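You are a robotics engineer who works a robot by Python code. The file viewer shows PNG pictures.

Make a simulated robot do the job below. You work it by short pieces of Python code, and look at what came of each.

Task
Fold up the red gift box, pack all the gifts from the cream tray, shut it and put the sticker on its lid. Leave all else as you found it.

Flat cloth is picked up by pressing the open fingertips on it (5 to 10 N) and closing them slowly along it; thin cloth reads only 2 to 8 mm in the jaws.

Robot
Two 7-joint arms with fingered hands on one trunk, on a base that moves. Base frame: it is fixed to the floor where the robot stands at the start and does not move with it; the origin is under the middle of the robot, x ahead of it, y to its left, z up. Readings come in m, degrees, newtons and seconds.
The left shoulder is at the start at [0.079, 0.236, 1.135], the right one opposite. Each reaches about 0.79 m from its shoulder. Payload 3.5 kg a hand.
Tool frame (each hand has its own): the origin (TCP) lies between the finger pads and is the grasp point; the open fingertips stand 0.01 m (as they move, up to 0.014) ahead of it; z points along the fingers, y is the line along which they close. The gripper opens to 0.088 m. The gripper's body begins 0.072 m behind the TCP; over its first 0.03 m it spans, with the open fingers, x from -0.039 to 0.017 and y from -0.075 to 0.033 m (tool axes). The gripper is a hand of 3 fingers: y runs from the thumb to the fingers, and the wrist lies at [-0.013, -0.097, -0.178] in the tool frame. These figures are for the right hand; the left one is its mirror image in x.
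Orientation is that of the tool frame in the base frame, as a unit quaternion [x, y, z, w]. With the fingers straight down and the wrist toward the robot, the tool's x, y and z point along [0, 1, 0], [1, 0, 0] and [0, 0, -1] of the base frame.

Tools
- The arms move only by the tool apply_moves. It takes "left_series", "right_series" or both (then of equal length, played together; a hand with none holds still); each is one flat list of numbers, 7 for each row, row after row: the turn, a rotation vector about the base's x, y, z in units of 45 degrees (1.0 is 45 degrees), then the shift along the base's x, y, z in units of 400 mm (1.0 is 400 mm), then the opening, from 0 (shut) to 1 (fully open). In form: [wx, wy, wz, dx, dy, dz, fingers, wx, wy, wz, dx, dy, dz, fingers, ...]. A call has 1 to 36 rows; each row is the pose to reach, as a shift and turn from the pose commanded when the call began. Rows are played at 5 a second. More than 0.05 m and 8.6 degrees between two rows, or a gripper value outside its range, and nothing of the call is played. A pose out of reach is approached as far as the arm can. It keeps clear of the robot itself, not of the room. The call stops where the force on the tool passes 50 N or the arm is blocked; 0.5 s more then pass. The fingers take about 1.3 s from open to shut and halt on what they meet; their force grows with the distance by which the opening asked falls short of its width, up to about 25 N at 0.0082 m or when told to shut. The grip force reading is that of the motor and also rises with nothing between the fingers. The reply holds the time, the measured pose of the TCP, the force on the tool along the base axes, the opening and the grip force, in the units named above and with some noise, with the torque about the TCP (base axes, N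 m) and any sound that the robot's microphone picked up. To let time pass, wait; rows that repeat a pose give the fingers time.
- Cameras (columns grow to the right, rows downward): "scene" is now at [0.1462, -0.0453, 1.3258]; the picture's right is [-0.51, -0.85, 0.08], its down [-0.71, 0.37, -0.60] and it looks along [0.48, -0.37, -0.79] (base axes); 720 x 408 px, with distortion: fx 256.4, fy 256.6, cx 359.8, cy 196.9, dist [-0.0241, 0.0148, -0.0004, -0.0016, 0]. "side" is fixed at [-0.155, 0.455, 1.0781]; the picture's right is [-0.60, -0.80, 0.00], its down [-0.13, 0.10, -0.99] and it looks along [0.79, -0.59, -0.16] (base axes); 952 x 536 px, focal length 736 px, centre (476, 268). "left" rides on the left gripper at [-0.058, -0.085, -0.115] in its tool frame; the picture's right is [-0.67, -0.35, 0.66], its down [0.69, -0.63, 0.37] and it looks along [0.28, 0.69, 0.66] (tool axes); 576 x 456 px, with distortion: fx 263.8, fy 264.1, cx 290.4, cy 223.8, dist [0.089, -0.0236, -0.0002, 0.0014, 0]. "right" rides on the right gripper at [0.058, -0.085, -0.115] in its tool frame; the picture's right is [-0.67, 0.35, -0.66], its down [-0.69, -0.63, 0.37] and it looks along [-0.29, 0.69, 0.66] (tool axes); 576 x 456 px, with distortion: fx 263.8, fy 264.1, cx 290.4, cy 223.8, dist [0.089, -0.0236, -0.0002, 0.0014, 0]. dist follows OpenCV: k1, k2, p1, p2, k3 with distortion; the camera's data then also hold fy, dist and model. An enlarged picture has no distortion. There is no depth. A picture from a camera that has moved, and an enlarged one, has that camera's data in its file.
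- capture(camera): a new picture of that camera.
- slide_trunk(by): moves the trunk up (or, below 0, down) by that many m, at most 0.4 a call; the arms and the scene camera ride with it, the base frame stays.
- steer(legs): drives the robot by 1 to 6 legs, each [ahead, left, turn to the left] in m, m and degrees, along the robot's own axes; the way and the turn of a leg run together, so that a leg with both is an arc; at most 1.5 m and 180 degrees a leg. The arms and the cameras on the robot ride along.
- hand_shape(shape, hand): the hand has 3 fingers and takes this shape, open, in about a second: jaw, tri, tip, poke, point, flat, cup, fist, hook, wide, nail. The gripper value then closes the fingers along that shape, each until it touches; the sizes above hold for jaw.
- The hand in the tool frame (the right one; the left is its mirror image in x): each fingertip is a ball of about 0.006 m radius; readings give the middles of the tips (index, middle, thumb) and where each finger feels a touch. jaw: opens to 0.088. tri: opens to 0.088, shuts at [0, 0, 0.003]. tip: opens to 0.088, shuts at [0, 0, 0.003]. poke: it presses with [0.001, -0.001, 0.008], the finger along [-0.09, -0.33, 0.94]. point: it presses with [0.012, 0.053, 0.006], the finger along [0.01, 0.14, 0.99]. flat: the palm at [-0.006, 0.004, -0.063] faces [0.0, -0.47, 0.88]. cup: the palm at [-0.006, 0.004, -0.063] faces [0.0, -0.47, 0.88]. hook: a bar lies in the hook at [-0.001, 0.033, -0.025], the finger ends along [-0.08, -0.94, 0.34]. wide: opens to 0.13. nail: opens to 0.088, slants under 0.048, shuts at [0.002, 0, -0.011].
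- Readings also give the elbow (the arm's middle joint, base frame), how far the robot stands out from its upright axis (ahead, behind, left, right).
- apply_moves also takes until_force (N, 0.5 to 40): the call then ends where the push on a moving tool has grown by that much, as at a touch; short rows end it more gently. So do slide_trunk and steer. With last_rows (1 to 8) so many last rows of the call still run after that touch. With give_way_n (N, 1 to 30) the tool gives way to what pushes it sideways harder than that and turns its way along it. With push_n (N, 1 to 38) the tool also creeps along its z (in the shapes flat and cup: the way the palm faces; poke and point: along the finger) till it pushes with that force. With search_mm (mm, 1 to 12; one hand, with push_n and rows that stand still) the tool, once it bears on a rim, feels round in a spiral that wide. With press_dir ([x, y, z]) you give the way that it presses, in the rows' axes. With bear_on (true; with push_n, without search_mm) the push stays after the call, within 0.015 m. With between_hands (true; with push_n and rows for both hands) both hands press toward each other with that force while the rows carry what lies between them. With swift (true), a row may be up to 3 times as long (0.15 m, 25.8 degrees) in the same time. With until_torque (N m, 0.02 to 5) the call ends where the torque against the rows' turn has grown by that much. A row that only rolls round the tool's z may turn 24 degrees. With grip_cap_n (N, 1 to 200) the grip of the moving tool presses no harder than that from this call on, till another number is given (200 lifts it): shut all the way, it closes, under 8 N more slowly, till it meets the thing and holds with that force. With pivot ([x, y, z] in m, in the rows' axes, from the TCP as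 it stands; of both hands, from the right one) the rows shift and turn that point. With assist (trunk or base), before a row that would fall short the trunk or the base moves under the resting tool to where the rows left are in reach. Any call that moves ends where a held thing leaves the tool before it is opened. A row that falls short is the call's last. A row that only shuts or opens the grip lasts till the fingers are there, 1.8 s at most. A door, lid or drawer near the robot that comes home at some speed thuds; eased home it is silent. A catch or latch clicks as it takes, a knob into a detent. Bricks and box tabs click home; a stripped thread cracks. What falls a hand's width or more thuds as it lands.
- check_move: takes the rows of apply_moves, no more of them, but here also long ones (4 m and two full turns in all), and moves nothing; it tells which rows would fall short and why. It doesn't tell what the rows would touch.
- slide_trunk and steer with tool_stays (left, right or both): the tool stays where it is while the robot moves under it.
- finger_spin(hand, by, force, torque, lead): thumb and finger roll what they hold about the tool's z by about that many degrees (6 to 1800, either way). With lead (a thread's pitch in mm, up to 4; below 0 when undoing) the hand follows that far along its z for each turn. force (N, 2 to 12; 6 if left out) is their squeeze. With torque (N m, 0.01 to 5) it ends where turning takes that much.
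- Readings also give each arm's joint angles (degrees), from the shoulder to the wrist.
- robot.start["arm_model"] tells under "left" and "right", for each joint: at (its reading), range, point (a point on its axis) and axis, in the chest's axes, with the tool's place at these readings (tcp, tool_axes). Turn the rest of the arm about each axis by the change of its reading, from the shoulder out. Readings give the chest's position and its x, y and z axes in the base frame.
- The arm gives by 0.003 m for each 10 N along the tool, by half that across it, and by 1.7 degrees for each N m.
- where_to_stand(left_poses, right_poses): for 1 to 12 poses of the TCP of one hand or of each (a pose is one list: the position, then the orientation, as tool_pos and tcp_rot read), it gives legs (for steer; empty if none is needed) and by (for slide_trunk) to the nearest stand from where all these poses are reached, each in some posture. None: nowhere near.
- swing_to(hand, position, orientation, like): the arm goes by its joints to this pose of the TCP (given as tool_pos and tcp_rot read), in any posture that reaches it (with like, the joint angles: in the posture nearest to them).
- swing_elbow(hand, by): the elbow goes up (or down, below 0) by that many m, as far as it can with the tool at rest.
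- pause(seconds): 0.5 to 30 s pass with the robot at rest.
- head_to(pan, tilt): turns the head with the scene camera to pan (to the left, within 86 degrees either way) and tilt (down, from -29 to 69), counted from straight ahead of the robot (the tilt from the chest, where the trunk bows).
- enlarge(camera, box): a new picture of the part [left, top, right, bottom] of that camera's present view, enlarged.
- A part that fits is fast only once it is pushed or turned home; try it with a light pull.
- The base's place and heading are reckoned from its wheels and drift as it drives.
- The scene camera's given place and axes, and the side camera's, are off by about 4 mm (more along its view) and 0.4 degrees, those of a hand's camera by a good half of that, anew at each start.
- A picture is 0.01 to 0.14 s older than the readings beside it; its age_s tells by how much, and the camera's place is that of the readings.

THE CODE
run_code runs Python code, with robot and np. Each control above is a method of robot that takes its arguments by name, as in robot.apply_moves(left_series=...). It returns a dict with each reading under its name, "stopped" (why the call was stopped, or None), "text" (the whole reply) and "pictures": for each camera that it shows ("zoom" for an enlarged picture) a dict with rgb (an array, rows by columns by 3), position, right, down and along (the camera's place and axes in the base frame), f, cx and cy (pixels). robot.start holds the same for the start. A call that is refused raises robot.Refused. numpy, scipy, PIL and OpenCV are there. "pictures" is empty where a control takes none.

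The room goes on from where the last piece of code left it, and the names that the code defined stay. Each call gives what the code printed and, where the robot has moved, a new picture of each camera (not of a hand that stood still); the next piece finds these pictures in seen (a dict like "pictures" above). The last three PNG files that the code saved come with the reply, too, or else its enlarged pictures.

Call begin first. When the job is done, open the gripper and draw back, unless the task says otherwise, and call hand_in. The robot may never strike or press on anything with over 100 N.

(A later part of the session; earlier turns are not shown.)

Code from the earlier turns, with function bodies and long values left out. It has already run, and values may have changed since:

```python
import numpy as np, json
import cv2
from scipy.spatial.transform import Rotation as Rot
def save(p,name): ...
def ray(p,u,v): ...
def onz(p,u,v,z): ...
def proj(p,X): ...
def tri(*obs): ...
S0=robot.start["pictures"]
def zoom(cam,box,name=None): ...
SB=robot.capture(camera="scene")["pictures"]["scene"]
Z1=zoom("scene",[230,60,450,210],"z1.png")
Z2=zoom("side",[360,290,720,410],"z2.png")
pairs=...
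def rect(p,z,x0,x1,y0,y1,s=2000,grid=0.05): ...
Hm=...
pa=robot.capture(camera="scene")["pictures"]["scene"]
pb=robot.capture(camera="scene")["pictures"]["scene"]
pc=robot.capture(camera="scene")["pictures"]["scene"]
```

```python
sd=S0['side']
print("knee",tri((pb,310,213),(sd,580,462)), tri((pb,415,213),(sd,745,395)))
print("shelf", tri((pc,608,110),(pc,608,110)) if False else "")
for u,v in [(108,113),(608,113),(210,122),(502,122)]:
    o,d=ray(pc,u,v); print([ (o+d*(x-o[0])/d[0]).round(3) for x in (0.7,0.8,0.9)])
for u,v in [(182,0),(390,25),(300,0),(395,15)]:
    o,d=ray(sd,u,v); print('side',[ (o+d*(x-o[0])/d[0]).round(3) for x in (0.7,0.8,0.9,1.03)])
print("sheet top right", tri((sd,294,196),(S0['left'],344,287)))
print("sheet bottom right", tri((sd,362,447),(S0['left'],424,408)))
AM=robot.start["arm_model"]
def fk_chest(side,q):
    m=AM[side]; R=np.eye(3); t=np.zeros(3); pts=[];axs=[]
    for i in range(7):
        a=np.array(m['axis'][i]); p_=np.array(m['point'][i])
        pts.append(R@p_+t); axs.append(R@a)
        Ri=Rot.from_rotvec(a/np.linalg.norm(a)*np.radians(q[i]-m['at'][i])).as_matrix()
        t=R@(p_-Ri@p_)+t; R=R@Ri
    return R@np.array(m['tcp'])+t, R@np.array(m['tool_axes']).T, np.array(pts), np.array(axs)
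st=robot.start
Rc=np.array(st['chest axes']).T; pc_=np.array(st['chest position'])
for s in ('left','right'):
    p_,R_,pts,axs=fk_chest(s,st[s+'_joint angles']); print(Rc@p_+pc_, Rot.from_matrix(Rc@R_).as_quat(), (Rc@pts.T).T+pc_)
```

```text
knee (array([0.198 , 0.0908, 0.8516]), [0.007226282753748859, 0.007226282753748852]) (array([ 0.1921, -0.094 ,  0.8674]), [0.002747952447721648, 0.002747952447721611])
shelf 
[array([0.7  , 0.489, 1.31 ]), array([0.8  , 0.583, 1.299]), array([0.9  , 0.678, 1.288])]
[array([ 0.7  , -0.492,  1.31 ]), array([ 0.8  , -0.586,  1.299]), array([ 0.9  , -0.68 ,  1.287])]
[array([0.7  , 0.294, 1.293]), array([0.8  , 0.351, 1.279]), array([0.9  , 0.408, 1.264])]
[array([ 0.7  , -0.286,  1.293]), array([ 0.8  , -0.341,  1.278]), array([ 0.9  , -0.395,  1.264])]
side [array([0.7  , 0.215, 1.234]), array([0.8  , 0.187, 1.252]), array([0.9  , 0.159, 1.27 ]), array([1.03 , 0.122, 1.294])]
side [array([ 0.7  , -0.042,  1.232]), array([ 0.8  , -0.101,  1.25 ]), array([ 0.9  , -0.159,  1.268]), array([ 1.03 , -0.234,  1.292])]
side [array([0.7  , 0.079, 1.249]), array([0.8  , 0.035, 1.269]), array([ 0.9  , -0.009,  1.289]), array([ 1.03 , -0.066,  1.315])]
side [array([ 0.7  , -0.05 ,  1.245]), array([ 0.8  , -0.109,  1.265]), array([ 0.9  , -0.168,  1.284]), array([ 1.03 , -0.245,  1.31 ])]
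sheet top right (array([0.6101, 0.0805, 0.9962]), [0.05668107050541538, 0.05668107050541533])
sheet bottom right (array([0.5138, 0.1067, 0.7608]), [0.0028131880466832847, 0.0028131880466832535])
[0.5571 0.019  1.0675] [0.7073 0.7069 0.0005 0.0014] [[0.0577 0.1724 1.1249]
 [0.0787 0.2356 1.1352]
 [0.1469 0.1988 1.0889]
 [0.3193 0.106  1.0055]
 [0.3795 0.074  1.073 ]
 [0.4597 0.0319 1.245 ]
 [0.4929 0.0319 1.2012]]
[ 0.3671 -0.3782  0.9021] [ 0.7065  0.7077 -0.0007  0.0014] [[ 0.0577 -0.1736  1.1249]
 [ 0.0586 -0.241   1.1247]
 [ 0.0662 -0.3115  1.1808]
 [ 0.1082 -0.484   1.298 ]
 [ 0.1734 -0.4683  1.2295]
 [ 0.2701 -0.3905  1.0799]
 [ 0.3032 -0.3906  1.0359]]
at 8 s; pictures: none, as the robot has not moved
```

```python
from scipy.spatial.transform import Slerp
from scipy.optimize import least_squares
ST=dict(robot.start)
GR={'left':1.0,'right':1.0}
def upd(r):
    for k,v in r.items():
        if k not in('pictures',): ST[k]=v
    return r
def pose(s): return np.array(ST[s+'_tool_pos'],float), Rot.from_quat(ST[s+'_tcp_rot'])
R0=Rot.from_matrix(np.array([[0,1,0],[1,0,0],[0,0,-1]]).T)
def Rz(a): return Rot.from_euler('z',a,degrees=True)
def Rx(a): return Rot.from_euler('x',a,degrees=True)
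def Ry(a): return Rot.from_euler('y',a,degrees=True)
def show(sides=('left','right'),r=None):
    if r is not None:
        if r.get('stopped'): print("STOPPED:",r['stopped'])
        for ln in r['text'].split('\n'):
            k=ln.split(':')[0]
            if not any(k.startswith(x) for x in ('t','left_','right_','trunk','robot x','stands','chest','head')) or 'touch' in k or (k.startswith('t') and k not in('t',) and not k.startswith('trunk')): print('  >',ln)
    for s in sides:
        p,R=pose(s); M=R.as_matrix()
        print(s[0].upper(),'p',p,'y',M[:,1].round(2),'z',M[:,2].round(2),'F',ST[s+'_wrist_force'],'op',ST[s+'_opening'],'gf',ST[s+'_finger_force'],'q',np.round(ST[s+'_joint angles']).astype(int),'el',np.round(ST[s+'_elbow'],2))
def tips(s):
    p,R=pose(s); return p+R.apply(np.array(ST[s+'_fingertips']))
def mkrows(L=None,R=None,step=0.03,rstep=7.0,hold=0,minrows=1):
    W={'left':L,'right':R}; W={s:(w if isinstance(w,list) else [w]) for s,w in W.items() if w is not None}
    n=max(len(w) for w in W.values())
    cur={s:(*pose(s),GR[s]) for s in W}; out={s:[] for s in W}
    for i in range(n):
        tg={}
        for s,w in W.items():
            x=w[min(i,len(w)-1)]; c=cur[s]
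            tg[s]=(c[0] if x[0] is None else np.array(x[0],float), c[1] if (len(x)<2 or x[1] is None) else x[1], c[2] if (len(x)<3 or x[2] is None) else x[2])
        k=minrows
        for s in W:
            k=max(k,int(np.ceil(np.linalg.norm(tg[s][0]-cur[s][0])/step-1e-6)),int(np.ceil(np.degrees((tg[s][1]*cur[s][1].inv()).magnitude())/rstep-1e-6)))
        for s in W:
            rv=(tg[s][1]*cur[s][1].inv()).as_rotvec()
            for j in range(1,k+1):
                f=j/k
                out[s].append((cur[s][0]+(tg[s][0]-cur[s][0])*f, Rot.from_rotvec(rv*f)*cur[s][1], cur[s][2]+(tg[s][2]-cur[s][2])*f))
            cur[s]=tg[s]
    for s in W: out[s]+= [out[s][-1]]*hold
    return out
def ser(rows,base):
    o=[]
    for p,R,g in rows:
        o+=list(np.degrees((R*base[1].inv()).as_rotvec())/45)+list((p-base[0])/0.4)+[float(np.clip(g,0,1))]
    return [float(x) for x in o]
def mv(L=None,R=None,step=0.03,rstep=7.0,hold=0,minrows=1,quiet=False,**kw):
    out=mkrows(L,R,step,rstep,hold,minrows); n=len(next(iter(out.values())))
    base={s:pose(s) for s in out}
    for i in range(0,n,36):
        a={s+'_series':ser(out[s][i:i+36],base[s]) for s in out}
        r=upd(robot.apply_moves(**a,**kw))
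        for s in out:
            last=out[s][min(i+36,n)-1]; base[s]=last[:2]; GR[s]=last[2]
        if r.get('stopped'): break
    if not quiet or r.get('stopped'): show(list(out),r)
    return r
def chk(L=None,R=None):
    out=mkrows(L,R,0.08,15)
    a={s+'_series':ser(out[s][:36],pose(s)) for s in out}
    r=robot.check_move(**a); print(r['text'])
    return r
def chestT():
    return np.array(ST['chest position']), np.array(ST['chest axes']).T
def fk(s,q,T=None):
    pc,Rc=T or chestT(); p,R,pts,axs=fk_chest(s,q); return Rc@p+pc, Rc@R, (Rc@pts.T).T+pc
RNG=np.array(AM['left']['range'])
def ik(s,p,R,q0,T=None,w=0.0005,qref=None):
    qref=np.array(q0 if qref is None else qref,float)
    def f(q):
        pp,RR,_=fk(s,q,T)
        return np.r_[(pp-p)*10,Rot.from_matrix(RR@R.as_matrix().T).as_rotvec()*2,w*(q-qref)/10]
    o=least_squares(f,np.clip(q0,RNG[:,0]+3.1,RNG[:,1]-3.1),bounds=(RNG[:,0]+3,RNG[:,1]-3),max_nfev=60)
    return o.x, np.linalg.norm(o.fun[:6])
def iks(s,p,R,T=None,n=14,seed=0):
    rs=np.random.RandomState(seed); res=[]
    for i in range(n):
        q0=RNG[:,0]+(RNG[:,1]-RNG[:,0])*rs.uniform(0.15,0.85,7)
        q,e=ik(s,p,R,q0,T)
        if e<0.01: res.append((q,fk(s,q,T)[2][3],np.min(np.minimum(q-RNG[:,0],RNG[:,1]-q))))
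    return res
upd(robot.pause(seconds=0.5))
pc0,Rc0=chestT(); T1=(pc0+np.array([0.13,-0.26,0]),Rc0)
for s,p_ in (('right',[0.62,-0.40,0.85]),('left',[0.62,-0.14,0.85])):
    for q,e,m in iks(s,np.array(p_),R0,T1): print(s,q.round(0),e.round(2),round(m))
print(onz(pb,640,255,0),onz(pb,636,210,0.0),onz(pa,372,212,0),onz(pa,385,145,0.6))
```

```text
right [  28.    4.  -11.  118.   39. -124.   61.] [ 0.32 -0.5   0.85] 26
right [ 110.   52. -121.  120.   57.  -64.  133.] [ 0.48 -0.62  1.22] 24
right [ 27.  -5.  -5. 118. 127. 122. 146.] [ 0.31 -0.46  0.85] 18
right [  39.   33.  -32.  119.   58. -118.   90.] [ 0.37 -0.63  0.91] 25
right [  95.   58. -103.  120. -161.   75.  -98.] [ 0.47 -0.66  1.17] 3
right [  32.   19.  -20.  118.   50. -123.   77.] [ 0.34 -0.57  0.87] 26
right [  27.  -20.    5.  118.   17. -115.   31.] [ 0.29 -0.39  0.86] 3
right [  95.   58. -103.  120. -161.   75.  -98.] [ 0.47 -0.66  1.17] 3
right [  27.  -20.    4.  118.   17. -116.   32.] [ 0.29 -0.39  0.86] 3
right [  95.   58. -103.  120. -161.   75.  -98.] [ 0.47 -0.66  1.17] 3
right [  28.    4.  -11.  118.   39. -124.   61.] [ 0.32 -0.5   0.85] 26
right [  27.  -20.    5.  118.   17. -115.   31.] [ 0.29 -0.39  0.86] 3
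right [  27.  -20.    5.  118.   17. -115.   31.] [ 0.29 -0.39  0.86] 3
left [  29.   -1.  -11.  117.   34. -123.   59.] [ 0.32 -0.04  0.85] 22
left [ 109.   50. -119.  119.   60.  -66.  134.] [0.48 0.08 1.22] 25
left [ 27.  -7.  -7. 117. 125. 121. 147.] [ 0.3  -0.08  0.85] 16
left [  42.   32.  -36.  118.   58. -118.   94.] [0.38 0.1  0.92] 26
left [  95.   54. -102.  119. -161.   77.  -98.] [0.47 0.12 1.16] 3
left [  29.    0.  -12.  117.   35. -124.   60.] [ 0.32 -0.04  0.85] 23
left [  27.  -20.    1.  117.   16. -115.   34.] [ 0.29 -0.13  0.86] 3
left [  95.   54. -102.  119. -161.   77.  -98.] [0.47 0.12 1.16] 3
left [  27.  -17.   -1.  117.   18. -117.   38.] [ 0.29 -0.12  0.86] 6
left [  95.   54. -102.  119. -161.   77.  -98.] [0.47 0.12 1.16] 3
left [  29.    1.  -12.  117.   36. -124.   61.] [ 0.32 -0.04  0.85] 24
left [  27.  -20.    1.  117.   16. -115.   34.] [ 0.29 -0.13  0.86] 3
left [  27.  -20.    1.  117.   16. -115.   34.] [ 0.29 -0.13  0.86] 3
[ 0.1018 -1.3986  0.    ] [ 0.3282 -1.4304  0.    ] [ 0.2748 -1.3921  0.    ] [ 0.2953 -1.3279  0.6   ]
at 9 s; pictures: scene, side
```

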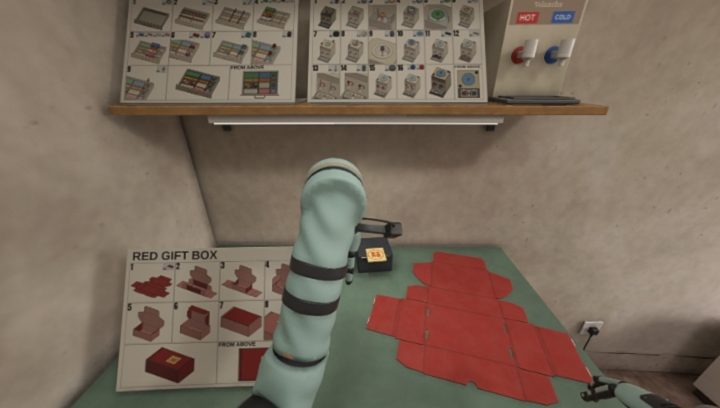

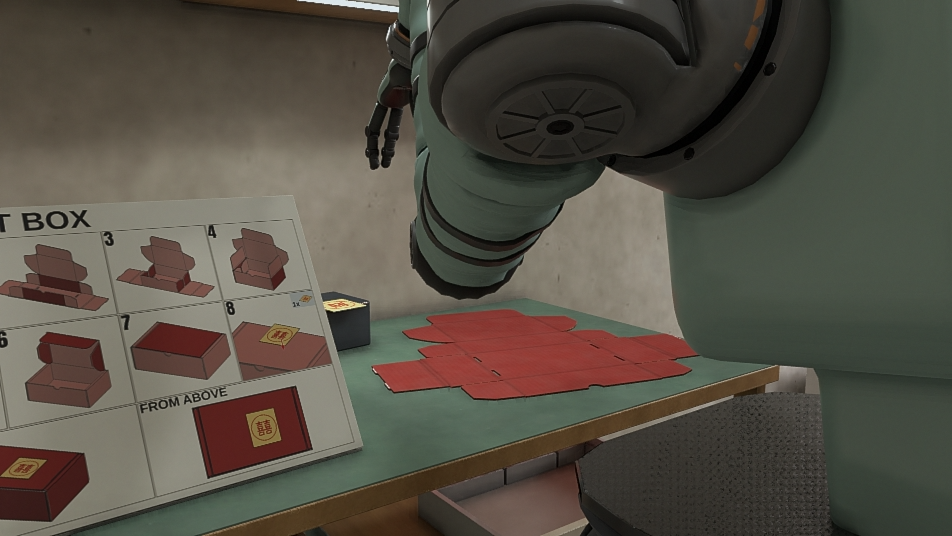

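```python
r=upd(robot.steer(legs=[[0,-0.27,0]])); show(r=r); print(ST['robot x, y, heading'])
r=upd(robot.head_to(pan=0,tilt=45))
r=mv(R=([0.42,-0.58,0.95],R0))
r=upd(robot.swing_to(hand='right',position=[0.50,-0.50,0.93],orientation=list(R0.as_quat()),like=[39,33,-32,118,58,-118,90])); show(r=r)
r=mv(L=([0.50,-0.12,0.95],R0))
```

```text
L p [ 0.5623 -0.2569  1.0641] y [ 1. -0. -0.] z [-0.  0. -1.] F [-0.6, 0.0, -0.6] op 0.0873 gf 0.0 q [  73  -13    3   93   52 -160   85] el [ 0.32 -0.17  1.  ]
R p [ 0.37   -0.6517  0.8978] y [ 1. -0. -0.] z [-0.  0. -1.] F [-0.2, -0.8, -1.5] op 0.0877 gf 0.1 q [  3 129 -28 138  34 -28 106] el [ 0.11 -0.75  1.3 ]
[0.0003, -0.2717, -0.2]
  > right joints allow a turn about the tool's z of: [70.0, -20.0]
R p [ 0.4193 -0.5803  0.9509] y [ 1. -0. -0.] z [-0. -0. -1.] F [-0.7, 0.1, 0.8] op 0.0877 gf 0.0 q [-13 136   7 135  65 -35  99] el [ 0.15 -0.72  1.32]
L p [ 0.5621 -0.2542  1.0638] y [ 1. -0. -0.] z [-0.  0. -1.] F [0.4, 0.4, 0.1] op 0.0873 gf 0.1 q [  73  -13    3   93   52 -160   85] el [ 0.32 -0.17  1.01]
R p [ 0.5    -0.4998  0.931 ] y [ 1. -0. -0.] z [-0.    0.01 -1.  ] F [-0.4, 0.6, -0.6] op 0.0877 gf 0.1 q [  41   47  -17  124   80 -122   87] el [ 0.24 -0.7   0.96]
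  > left joints allow a turn about the tool's z of: [140.0, -30.0]
L p [ 0.4986 -0.1187  0.951 ] y [ 1. -0. -0.] z [-0.  0. -1.] F [-0.3, 0.4, 0.4] op 0.0873 gf 0.0 q [  43    0    0  123   68 -163   83] el [ 0.26 -0.06  0.89]
at 19 s; pictures: scene, right, left, side
```

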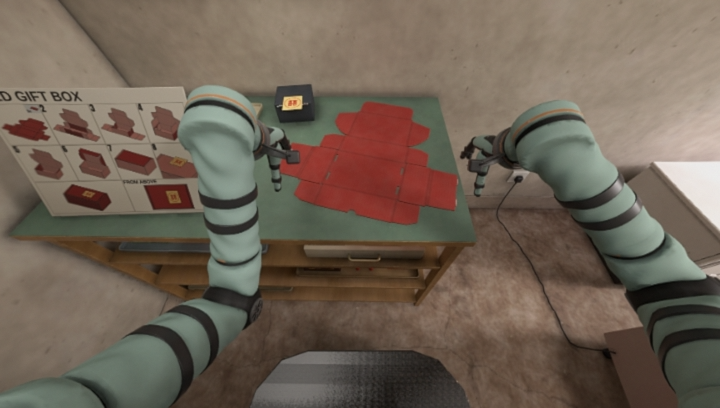

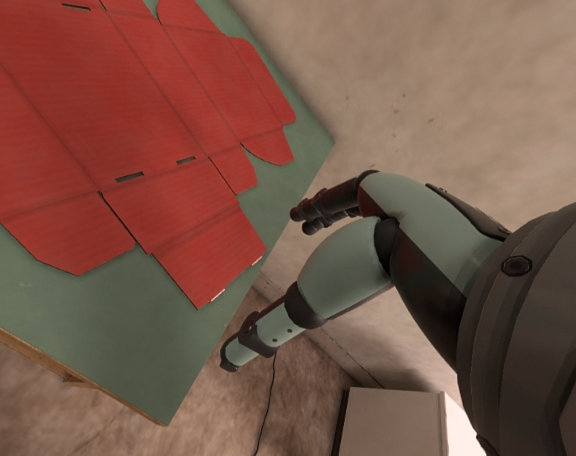

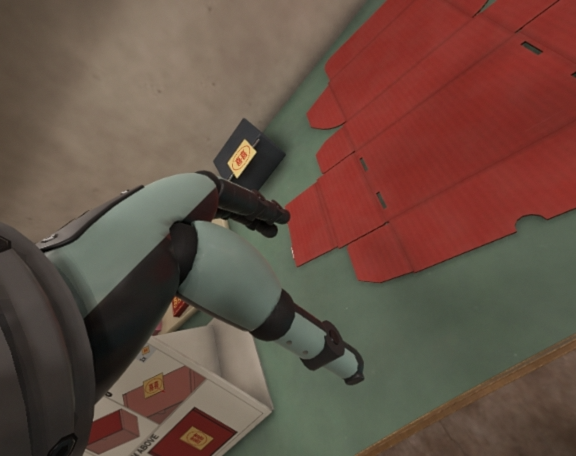

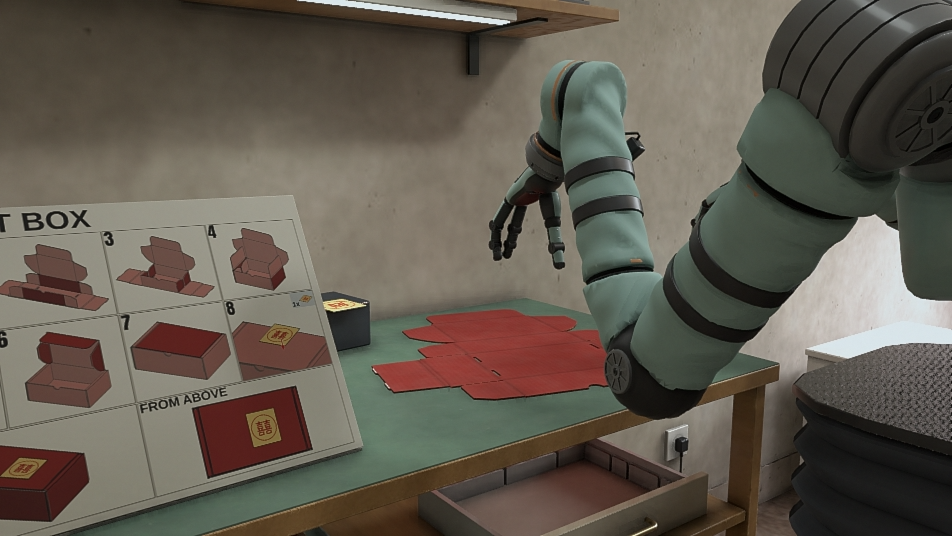

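```python
print("drawer corner",tri((seen['scene'],436,251),(seen['side'],707,478)))
print("table corner",tri((seen['scene'],475,242),(seen['side'],779,365)))
r=upd(robot.swing_elbow(hand='left',by=0.10)); show(r=r)
r=upd(robot.steer(legs=[[0.12,0,0]])); show(r=r); print(ST['robot x, y, heading'],ST['stands out'])
```

```text
drawer corner (array([ 0.5076, -0.5147,  0.5487]), [0.012862534439642668, 0.012862534439642548])
table corner (array([ 0.4322, -0.5541,  0.7521]), [0.0024992044970955276, 0.0024992044970955133])
L p [ 0.4982 -0.1189  0.9521] y [1. 0. 0.] z [ 0.    0.01 -1.  ] F [-0.6, 0.2, -0.2] op 0.0873 gf 0.1 q [  53   42  -29  123   86 -134  106] el [0.29 0.12 0.99]
R p [ 0.5019 -0.4985  0.9293] y [ 1. -0. -0.] z [-0.    0.01 -1.  ] F [-0.4, 1.6, -0.1] op 0.0877 gf 0.0 q [  41   47  -17  124   80 -122   87] el [ 0.24 -0.7   0.96]
L p [ 0.6214 -0.1198  0.9522] y [ 1. -0. -0.] z [-0.  0. -1.] F [-1.0, -0.1, -0.5] op 0.0873 gf 0.0 q [  53   42  -29  124   86 -134  106] el [0.42 0.12 0.98]
R p [ 0.6224 -0.5001  0.9297] y [ 1.   -0.01 -0.  ] z [-0.    0.01 -1.  ] F [-0.1, -0.1, -0.1] op 0.0877 gf 0.1 q [  41   47  -17  124   80 -122   88] el [ 0.36 -0.7   0.96]
[0.1244, -0.2687, -0.4] [0.564, 0.256, 0.465, 0.506]
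at 23 s; pictures: scene, right, left, side
```

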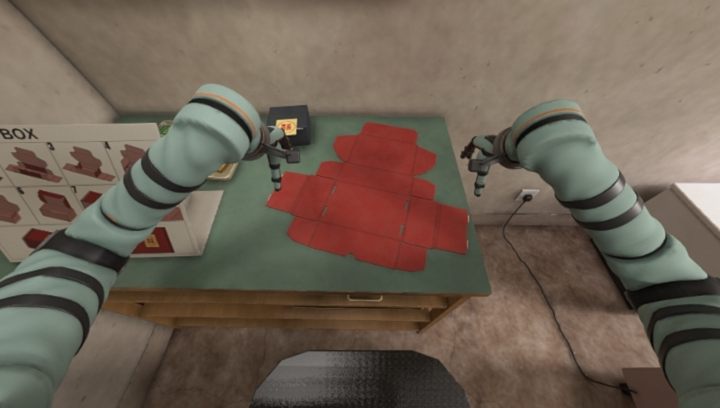

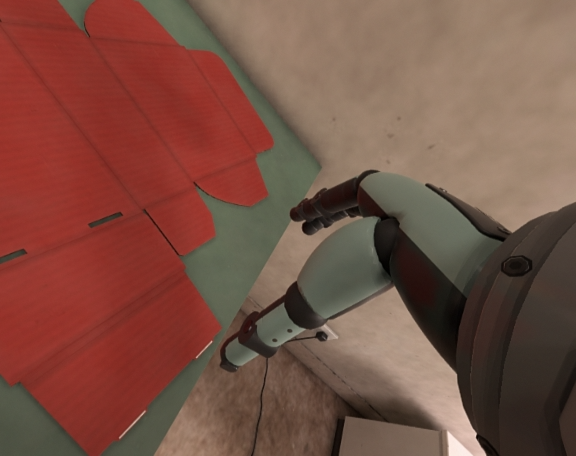

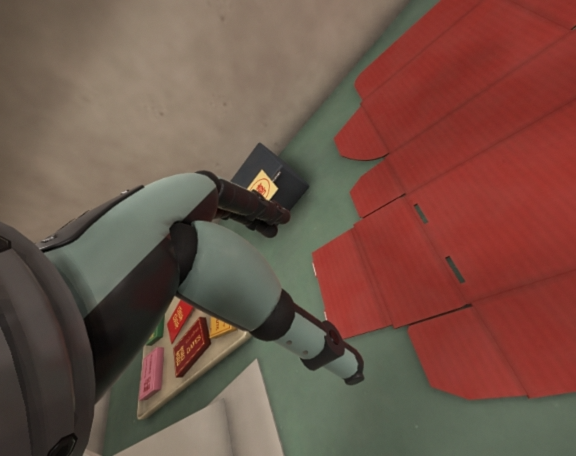

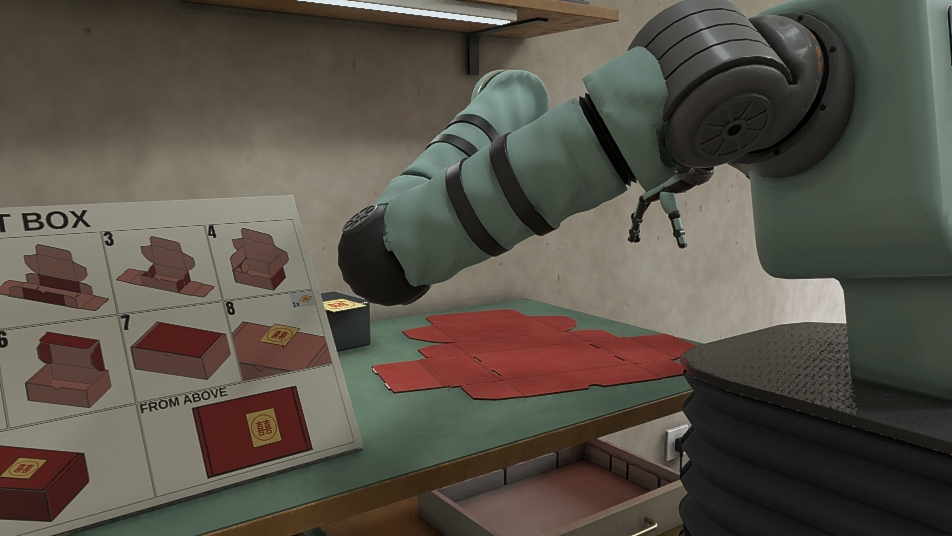

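```python
print("sheet TR",tri((seen['scene'],158,124),(seen['side'],294,196)))
print("sheet BR",tri((seen['scene'],200,254),(seen['side'],362,449)))
r=upd(robot.hand_shape(shape='nail',hand='right')); print(ST['right_fingertips'],ST['right_opening'])
r=mv(R=([0.62,-0.36,0.90],R0))
ims=[]
for g in (1.0,0.7,0.55,0.45,0.3,0.15,0.0):
    r=mv(R=(None,None,g),hold=4,quiet=True); print(g,ST['right_opening'],ST['right_fingertips'])
    if g in (0.55,0.3,0.0):
        c=proj(S0['side'],pose('right')[0]+[0,0,0.03])[0]
        ims.append(cv2.resize(zoom('side',[c[0]-80,c[1]-45,c[0]+80,c[1]+45])['rgb'],(714,402)))
save(np.vstack(ims),'a.png')
```

```text
sheet TR (array([0.6728, 0.1057, 1.0169]), [0.004206848760328887, 0.004206848760329101])
sheet BR (array([0.5235, 0.1042, 0.755 ]), [0.0006754570512840117, 0.0006754570512838462])
[[0.0002, 0.0476, 0.0013], [-0.0085, -0.0022, -0.0346], [-0.0008, -0.0496, 0.001]] 0.0861
  > right joints allow a turn about the tool's z of: [20.0, -160.0]
R p [ 0.6209 -0.3617  0.9019] y [ 1. -0.  0.] z [ 0. -0. -1.] F [-0.1, 0.0, 0.8] op 0.0861 gf 0.1 q [  52   30  -37  118   71 -132  106] el [ 0.42 -0.61  0.95]
1.0 0.0861 [[0.0002, 0.0476, 0.0013], [-0.0086, -0.0027, -0.039], [-0.0008, -0.0496, 0.001]]
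0.7 0.0613 [[0.0001, 0.0366, -0.0017], [-0.007, -0.0027, -0.0406], [0.0001, -0.0365, -0.0033]]
0.55 0.0492 [[-0.0006, 0.0298, -0.0097], [-0.007, -0.0027, -0.0406], [0.0006, -0.0297, -0.011]]
0.45 0.0401 [[0.0006, 0.0258, -0.0112], [-0.0063, -0.0026, -0.0393], [0.0005, -0.0263, -0.011]]
0.3 0.0266 [[0.0007, 0.0187, -0.0112], [-0.0076, -0.0028, -0.0394], [0.0005, -0.0204, -0.0106]]
0.15 0.0127 [[0.0025, 0.0125, -0.0103], [-0.0076, -0.0028, -0.0394], [0.0022, -0.0132, -0.012]]
0.0 0.0002 [[0.0035, 0.0025, -0.0114], [-0.0072, -0.0029, -0.0468], [0.002, -0.0049, -0.0113]]
at 37 s; pictures: scene, right, side, a.png
```

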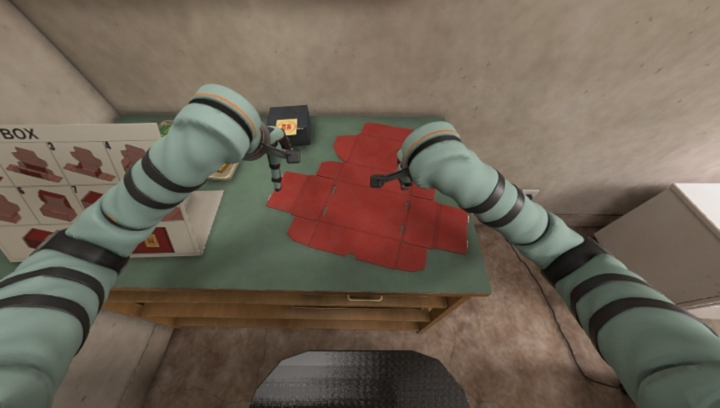

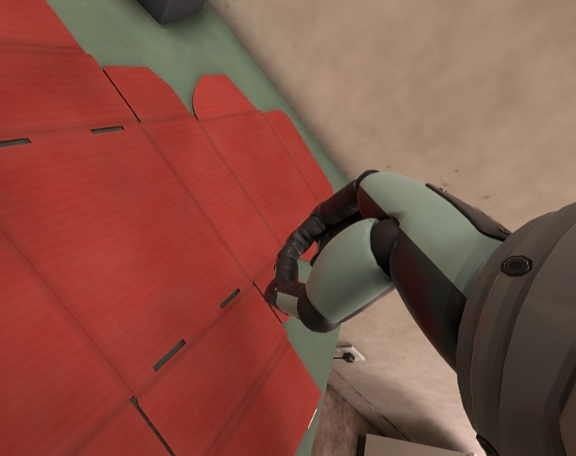

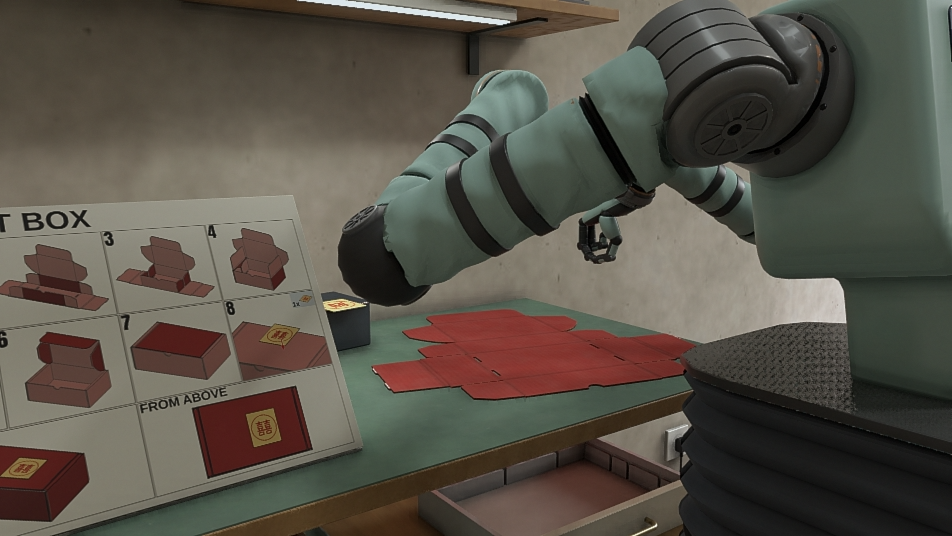

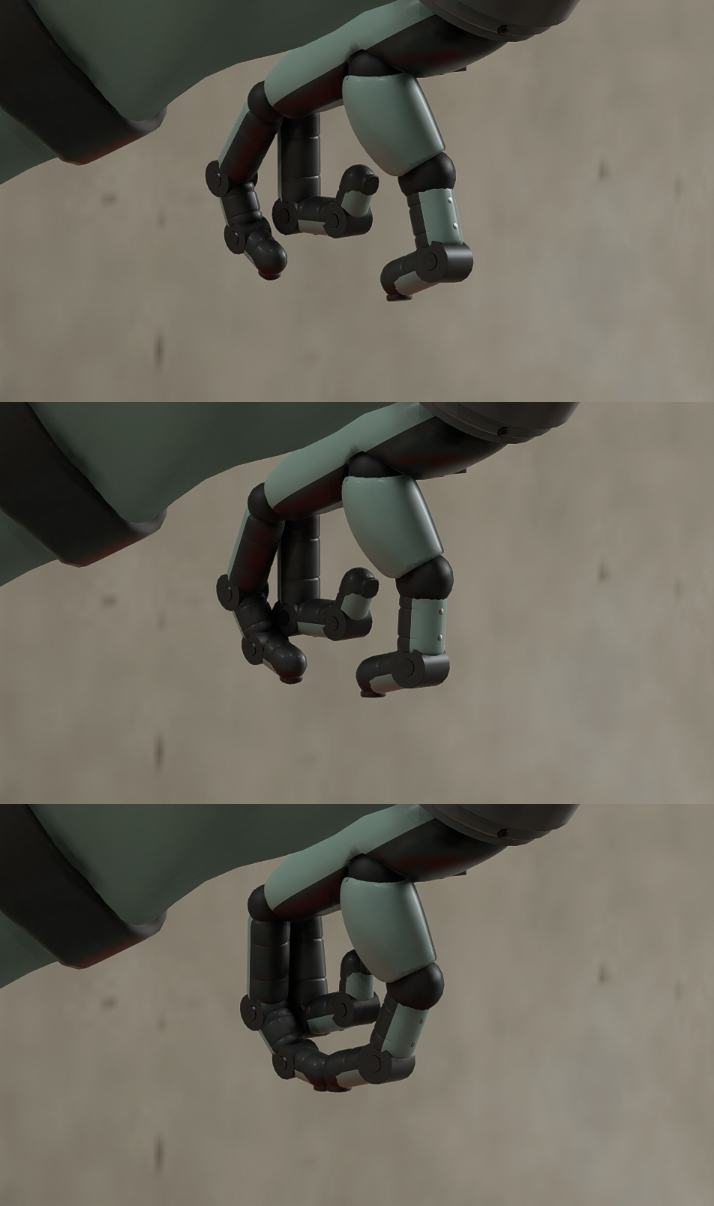

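```python
r=mv(R=([0.64,-0.27,0.99],R0,0.5),hold=4)
pl=robot.capture(camera='left')['pictures']['left']
t=tips('right'); uv=proj(pl,t); print(uv)
c=(uv[0]+uv[2])/2
zoom('left',[c[0]-70,c[1]-55,c[0]+70,c[1]+55],'a.png')
c=proj(S0['side'],(t[0]+t[2])/2)[0]
zoom('side',[c[0]-50,c[1]-30,c[0]+50,c[1]+30],'b.png')
```

```text
> right joints allow a turn about the tool's z of: [70.0, -150.0]
R p [ 0.6404 -0.269   0.9905] y [ 1. -0.  0.] z [ 0. -0. -1.] F [0.2, -1.4, 0.4] op 0.044 gf 0.0 q [  76   22  -43  104   89 -142  122] el [ 0.48 -0.53  1.04]
[[ 447.7467  -96.7245]
 [ 514.1155 -242.827 ]
 [ 609.5033 -132.3868]]
Traceback (most recent call last):
  File "code14", line 6, in <module>
    zoom('left',[c[0]-70,c[1]-55,c[0]+70,c[1]+55],'a.png')
    ~~~~^^^^^^^^^^^^^^^^^^^^^^^^^^^^^^^^^^^^^^^^^^^^^^^^^^
  File "code3", line 3, in zoom
    p=robot.enlarge(camera=cam, box=list(box))["pictures"]["zoom"]
      ~~~~~~~~~~~~~^^^^^^^^^^^^^^^^^^^^^^^^^^^
Refused: -169.55563023562343 is not a number from 0 to 456
at 39 s; pictures: scene, right, side
```

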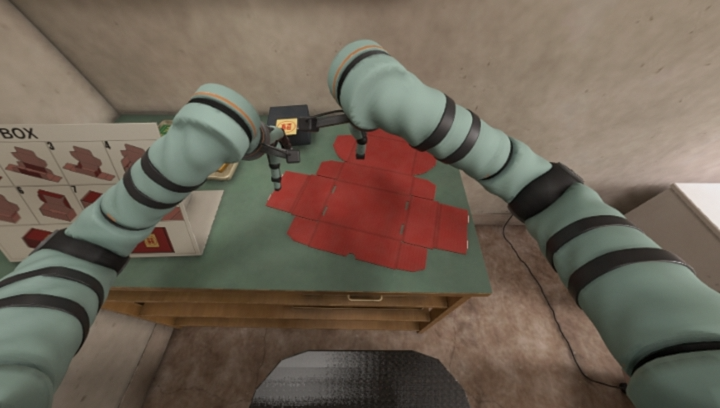

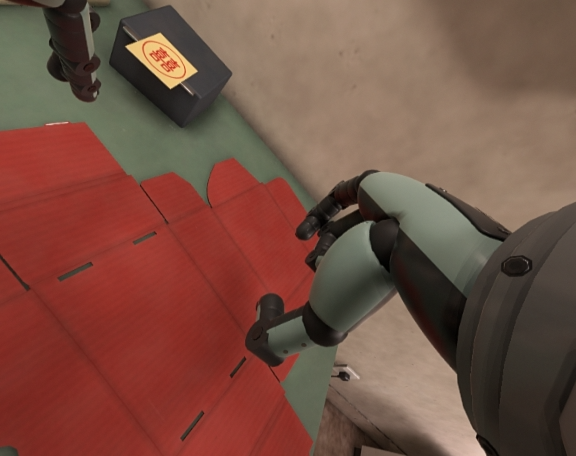

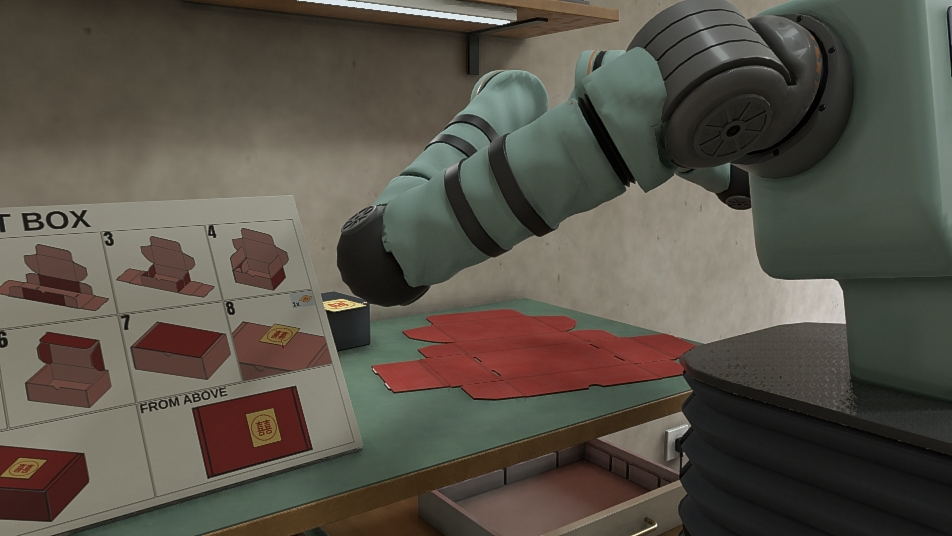

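```python
SZ={'scene':(720,408),'side':(952,536),'left':(576,456),'right':(576,456)}
def zat(cam,X,w,name=None):
    p=robot.capture(camera=cam)['pictures'][cam]
    c=proj(p,np.array(X,float))[0]; W,H=SZ[cam]; h=w*H/W
    x0=float(np.clip(c[0]-w/2,0,W-w)); y0=float(np.clip(c[1]-h/2,0,H-h))
    return zoom(cam,[x0,y0,x0+w,y0+h],name)
r=mv(R=([0.475,-0.50,0.85],R0,0.5),L=([0.56,-0.02,0.95],R0))
ZB=zat('scene',[0.72,-0.29,0.755],280)
r=mv(R=([0.475,-0.50,0.775],R0,0.5))
r=mv(R=([0.475,-0.50,0.735],R0,0.5),step=0.002,until_force=2.0)
print(tips('right'))
r=upd(robot.pause(seconds=0.6)); show(['right'],r)
zat('side',pose('right')[0],100,'b.png')
save(rect(ZB,0.755,0.45,1.05,-0.62,0.05,s=1500),"r1.png")
```

```text
> right hand out of reach, approached as far as the arm can: row 9 (row 9: joint 4 at its end (1 is at the shoulder); short by 0.006 m and 0.0 degrees)
  > left joints allow a turn about the tool's z of: [130.0, -40.0]
  > right joints allow a turn about the tool's z of: [30.0, -320.0]
L p [ 0.571  -0.0383  0.9502] y [ 1. -0. -0.] z [-0. -0. -1.] F [0.0, 1.4, -0.8] op 0.0873 gf 0.1 q [  38   54  -15  136   90 -129   99] el [0.35 0.19 0.99]
R p [ 0.5085 -0.4562  0.8757] y [ 1.    0.01 -0.  ] z [-0. -0. -1.] F [-0.3, -0.1, 0.0] op 0.044 gf 0.0 q [  19   22  -15  144   68 -146   90] el [ 0.27 -0.61  0.85]
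  > right joints allow a turn about the tool's z of: [60.0, -300.0]
R p [ 0.472  -0.4979  0.7753] y [ 1. -0. -0.] z [-0. -0. -1.] F [-0.7, -0.2, 0.2] op 0.044 gf 0.0 q [ -2  36 -19 140  38 -99  68] el [ 0.16 -0.68  0.87]
STOPPED: stopped in row 12 (right hand): the force on the tool changed by as much as was asked; the commanded pose now lies on the row's line, as far along as the tool got
  > right_touch: [[0.0037, 0.0256, -0.0041], -, -]
  > right joints allow a turn about the tool's z of: [60.0, -310.0]
  > stopped in row 12 (right hand): the force on the tool changed by as much as was asked; the commanded pose now lies on the row's line, as far along as the tool got
R p [ 0.4744 -0.4998  0.7562] y [ 1. -0. -0.] z [-0. -0. -1.] F [-0.4, -0.1, 0.3] op 0.0445 gf 0.0 q [ -3  36 -21 136  34 -94  67] el [ 0.15 -0.68  0.87]
[[ 0.5023 -0.4999  0.7662]
 [ 0.4712 -0.5071  0.7955]
 [ 0.4457 -0.4998  0.768 ]]
R p [ 0.4748 -0.4986  0.7564] y [ 1. -0. -0.] z [-0. -0. -1.] F [0.3, -0.8, -1.0] op 0.0445 gf 0.1 q [ -3  36 -21 136  34 -94  67] el [ 0.15 -0.68  0.87]
at 47 s; pictures: scene, right, left, side, b.png, r1.png
```

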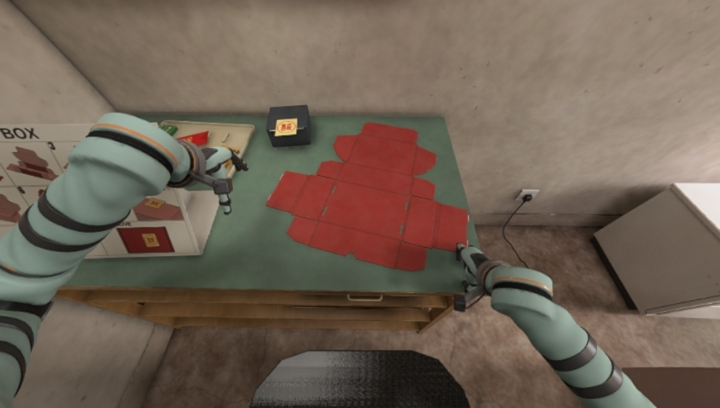

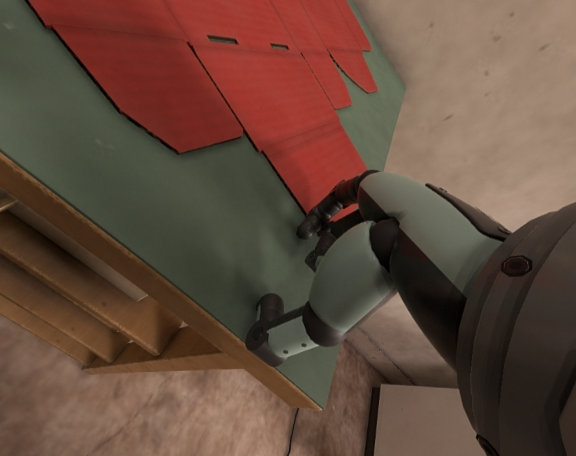

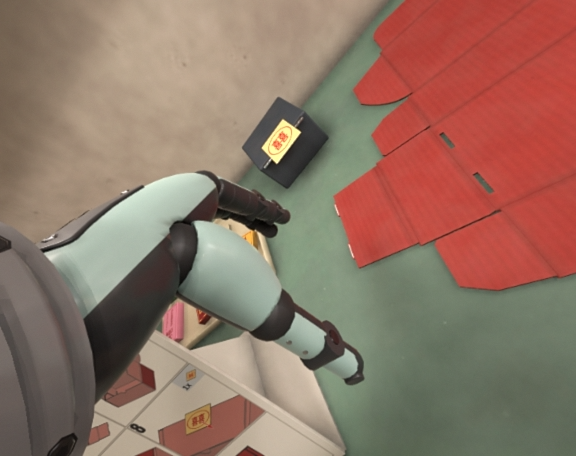

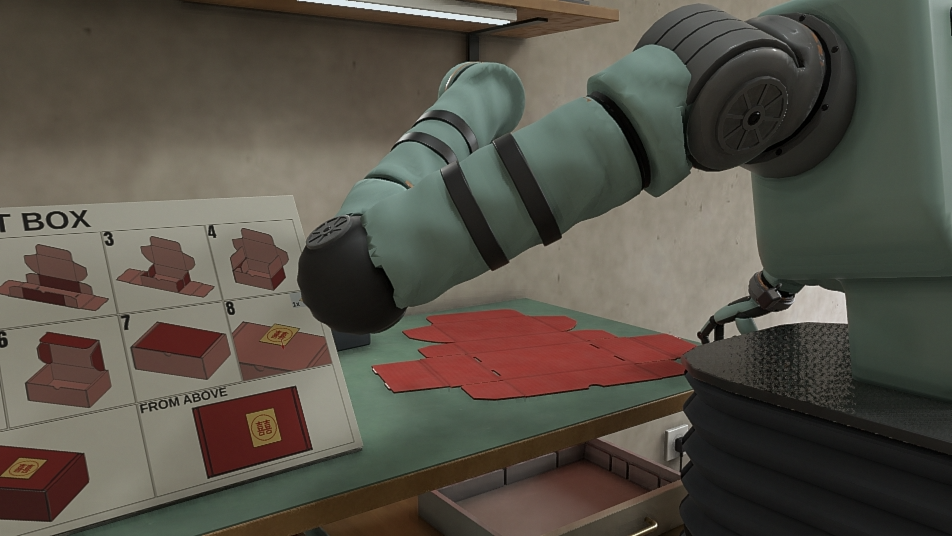

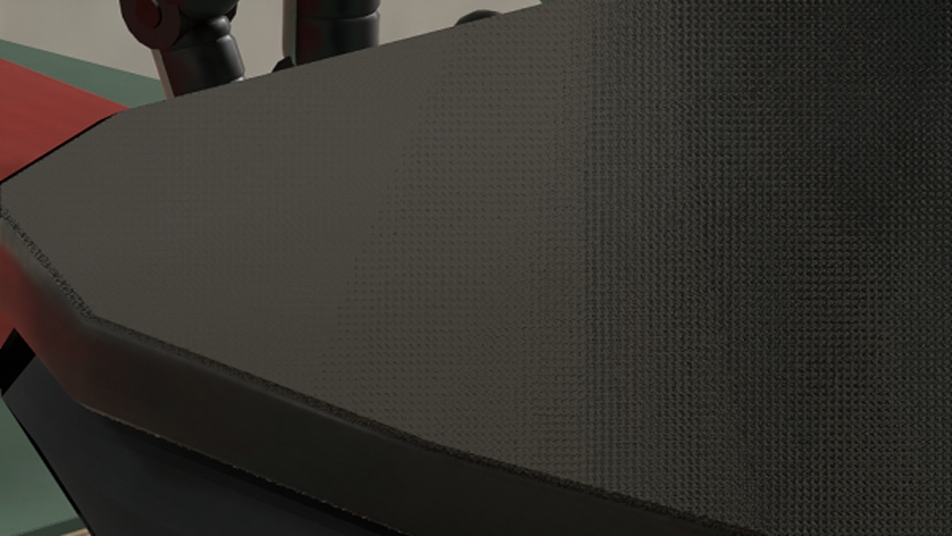

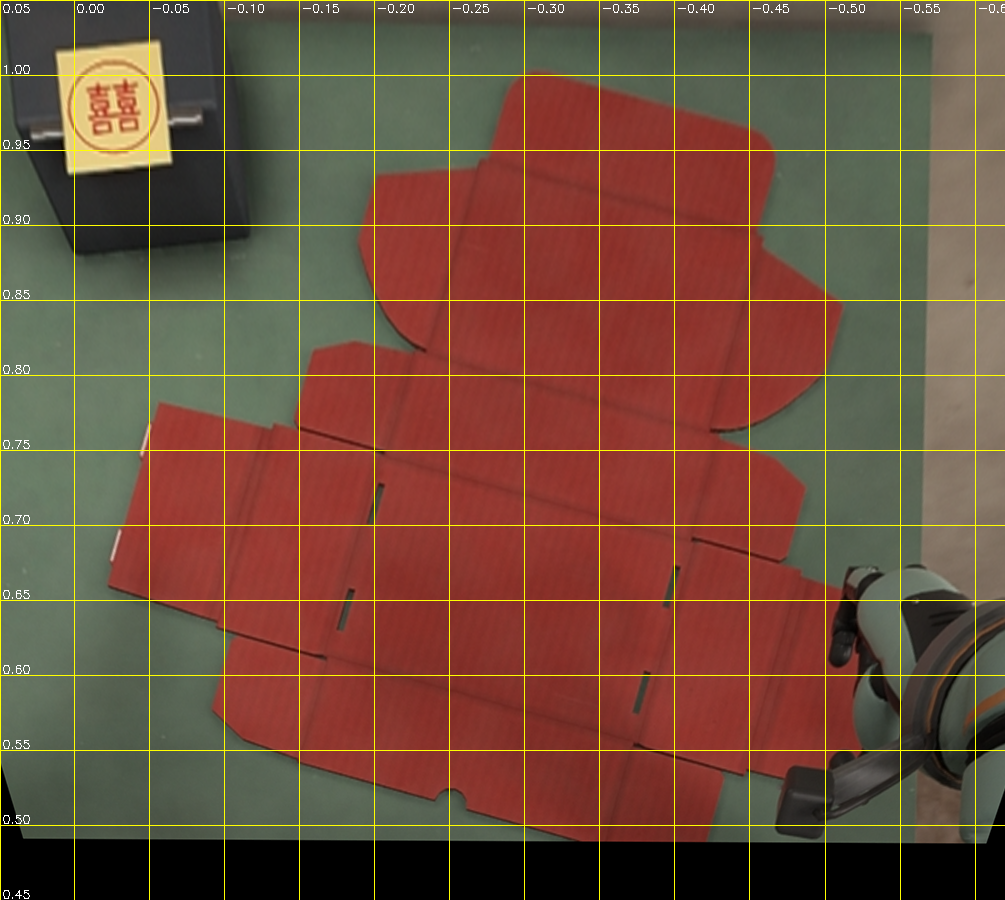

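```python
r=mv(R=([0.52,-0.52,0.83],R0),quiet=True)
r=upd(robot.slide_trunk(by=0.06)); show(r=r); print(ST['chest position'],ST['chest axes'])
VIEWS=[]
def grab(cam):
    robot.pause(seconds=0.5)
    p=robot.capture(camera=cam)['pictures'][cam]; VIEWS.append((cam,p)); return p
r=mv(R=([0.58,-0.58,0.93],R0),L=([0.58,-0.03,0.95],R0),quiet=True)
upd(robot.pause(seconds=0.5))
ZB=zat('scene',[0.70,-0.29,0.76],300); VIEWS.append(('scene',ZB))
VIEWS.append(('side',zoom('side',[360,290,720,410])))
grab('left');grab('right')
for pr,yaw in (([0.66,-0.42,0.90],0),([0.62,-0.40,0.88],45),([0.72,-0.36,0.86],70),([0.58,-0.36,0.86],-25)):
    r=mv(R=(pr,Rz(yaw)*R0),quiet=True); grab('right')
r=mv(R=([0.58,-0.58,0.93],R0),quiet=True)
for pr,yaw in (([0.64,-0.15,0.90],0),([0.62,-0.17,0.88],-45),([0.70,-0.2,0.86],-70),([0.58,-0.2,0.86],15)):
    r=mv(L=(pr,Rz(yaw)*R0)); grab('left')
r=mv(L=([0.58,-0.05,0.93],R0))
save(np.vstack([np.hstack([cv2.resize(p['rgb'],(288,228)) for c,p in VIEWS[i:i+4]]) for i in (0,4,8)]),'a.png')
```

```text
L p [ 0.57   -0.0394  1.0095] y [ 1. -0. -0.] z [-0.  0. -1.] F [0.1, 0.7, -0.9] op 0.0873 gf 0.0 q [ 52  74 -41 132  83 -98  98] el [0.33 0.23 1.16]
R p [ 0.5215 -0.5205  0.8903] y [1.   0.   0.01] z [ 0.01  0.   -1.  ] F [-0.1, -0.6, -1.2] op 0.0438 gf 0.1 q [  10   41  -15  134   56 -107   73] el [ 0.22 -0.7   0.96]
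[0.1246, -0.2702, 1.1901] [[0.9952, -0.0047, -0.0973], [0.0047, 1.0, -0.0002], [0.0973, -0.0002, 0.9953]]
  > left joints allow a turn about the tool's z of: [300.0, -50.0]
L p [ 0.6397 -0.1519  0.8999] y [ 1. -0. -0.] z [-0.  0. -1.] F [0.3, 0.5, -0.5] op 0.0875 gf 0.0 q [ 54  43 -54 108  60 -98  97] el [0.4  0.11 1.06]
  > left joints allow a turn about the tool's z of: [250.0, -90.0]
L p [ 0.6204 -0.1704  0.8807] y [ 0.71 -0.7   0.01] z [ 0.   -0.01 -1.  ] F [0.6, 0.1, -0.5] op 0.0875 gf 0.0 q [ 53  50 -57 104  71 -63  37] el [0.39 0.15 1.08]
  > left joints allow a turn about the tool's z of: [40.0, -160.0]
L p [ 0.6999 -0.1998  0.8595] y [ 0.34 -0.94 -0.  ] z [-0.  0. -1.] F [0.7, 0.0, -0.5] op 0.0875 gf 0.2 q [ 63  33 -56  66 104 -63 -20] el [0.44 0.06 1.08]
  > left joints allow a turn about the tool's z of: [320.0, -30.0]
L p [ 0.5799 -0.199   0.8608] y [0.97 0.25 0.  ] z [ 0.  0. -1.] F [0.1, 0.0, -0.2] op 0.0875 gf 0.2 q [  47   29  -57  110   57 -125  127] el [0.39 0.06 1.  ]
  > left joints allow a turn about the tool's z of: [300.0, -40.0]
L p [ 0.5801 -0.0495  0.9295] y [1.   0.01 0.  ] z [ 0. -0. -1.] F [-0.8, 0.0, 0.0] op 0.0875 gf 0.1 q [ 41  63 -43 127  66 -96  94] el [0.33 0.2  1.09]
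at 77 s; pictures: scene, right, left, side, a.png
```

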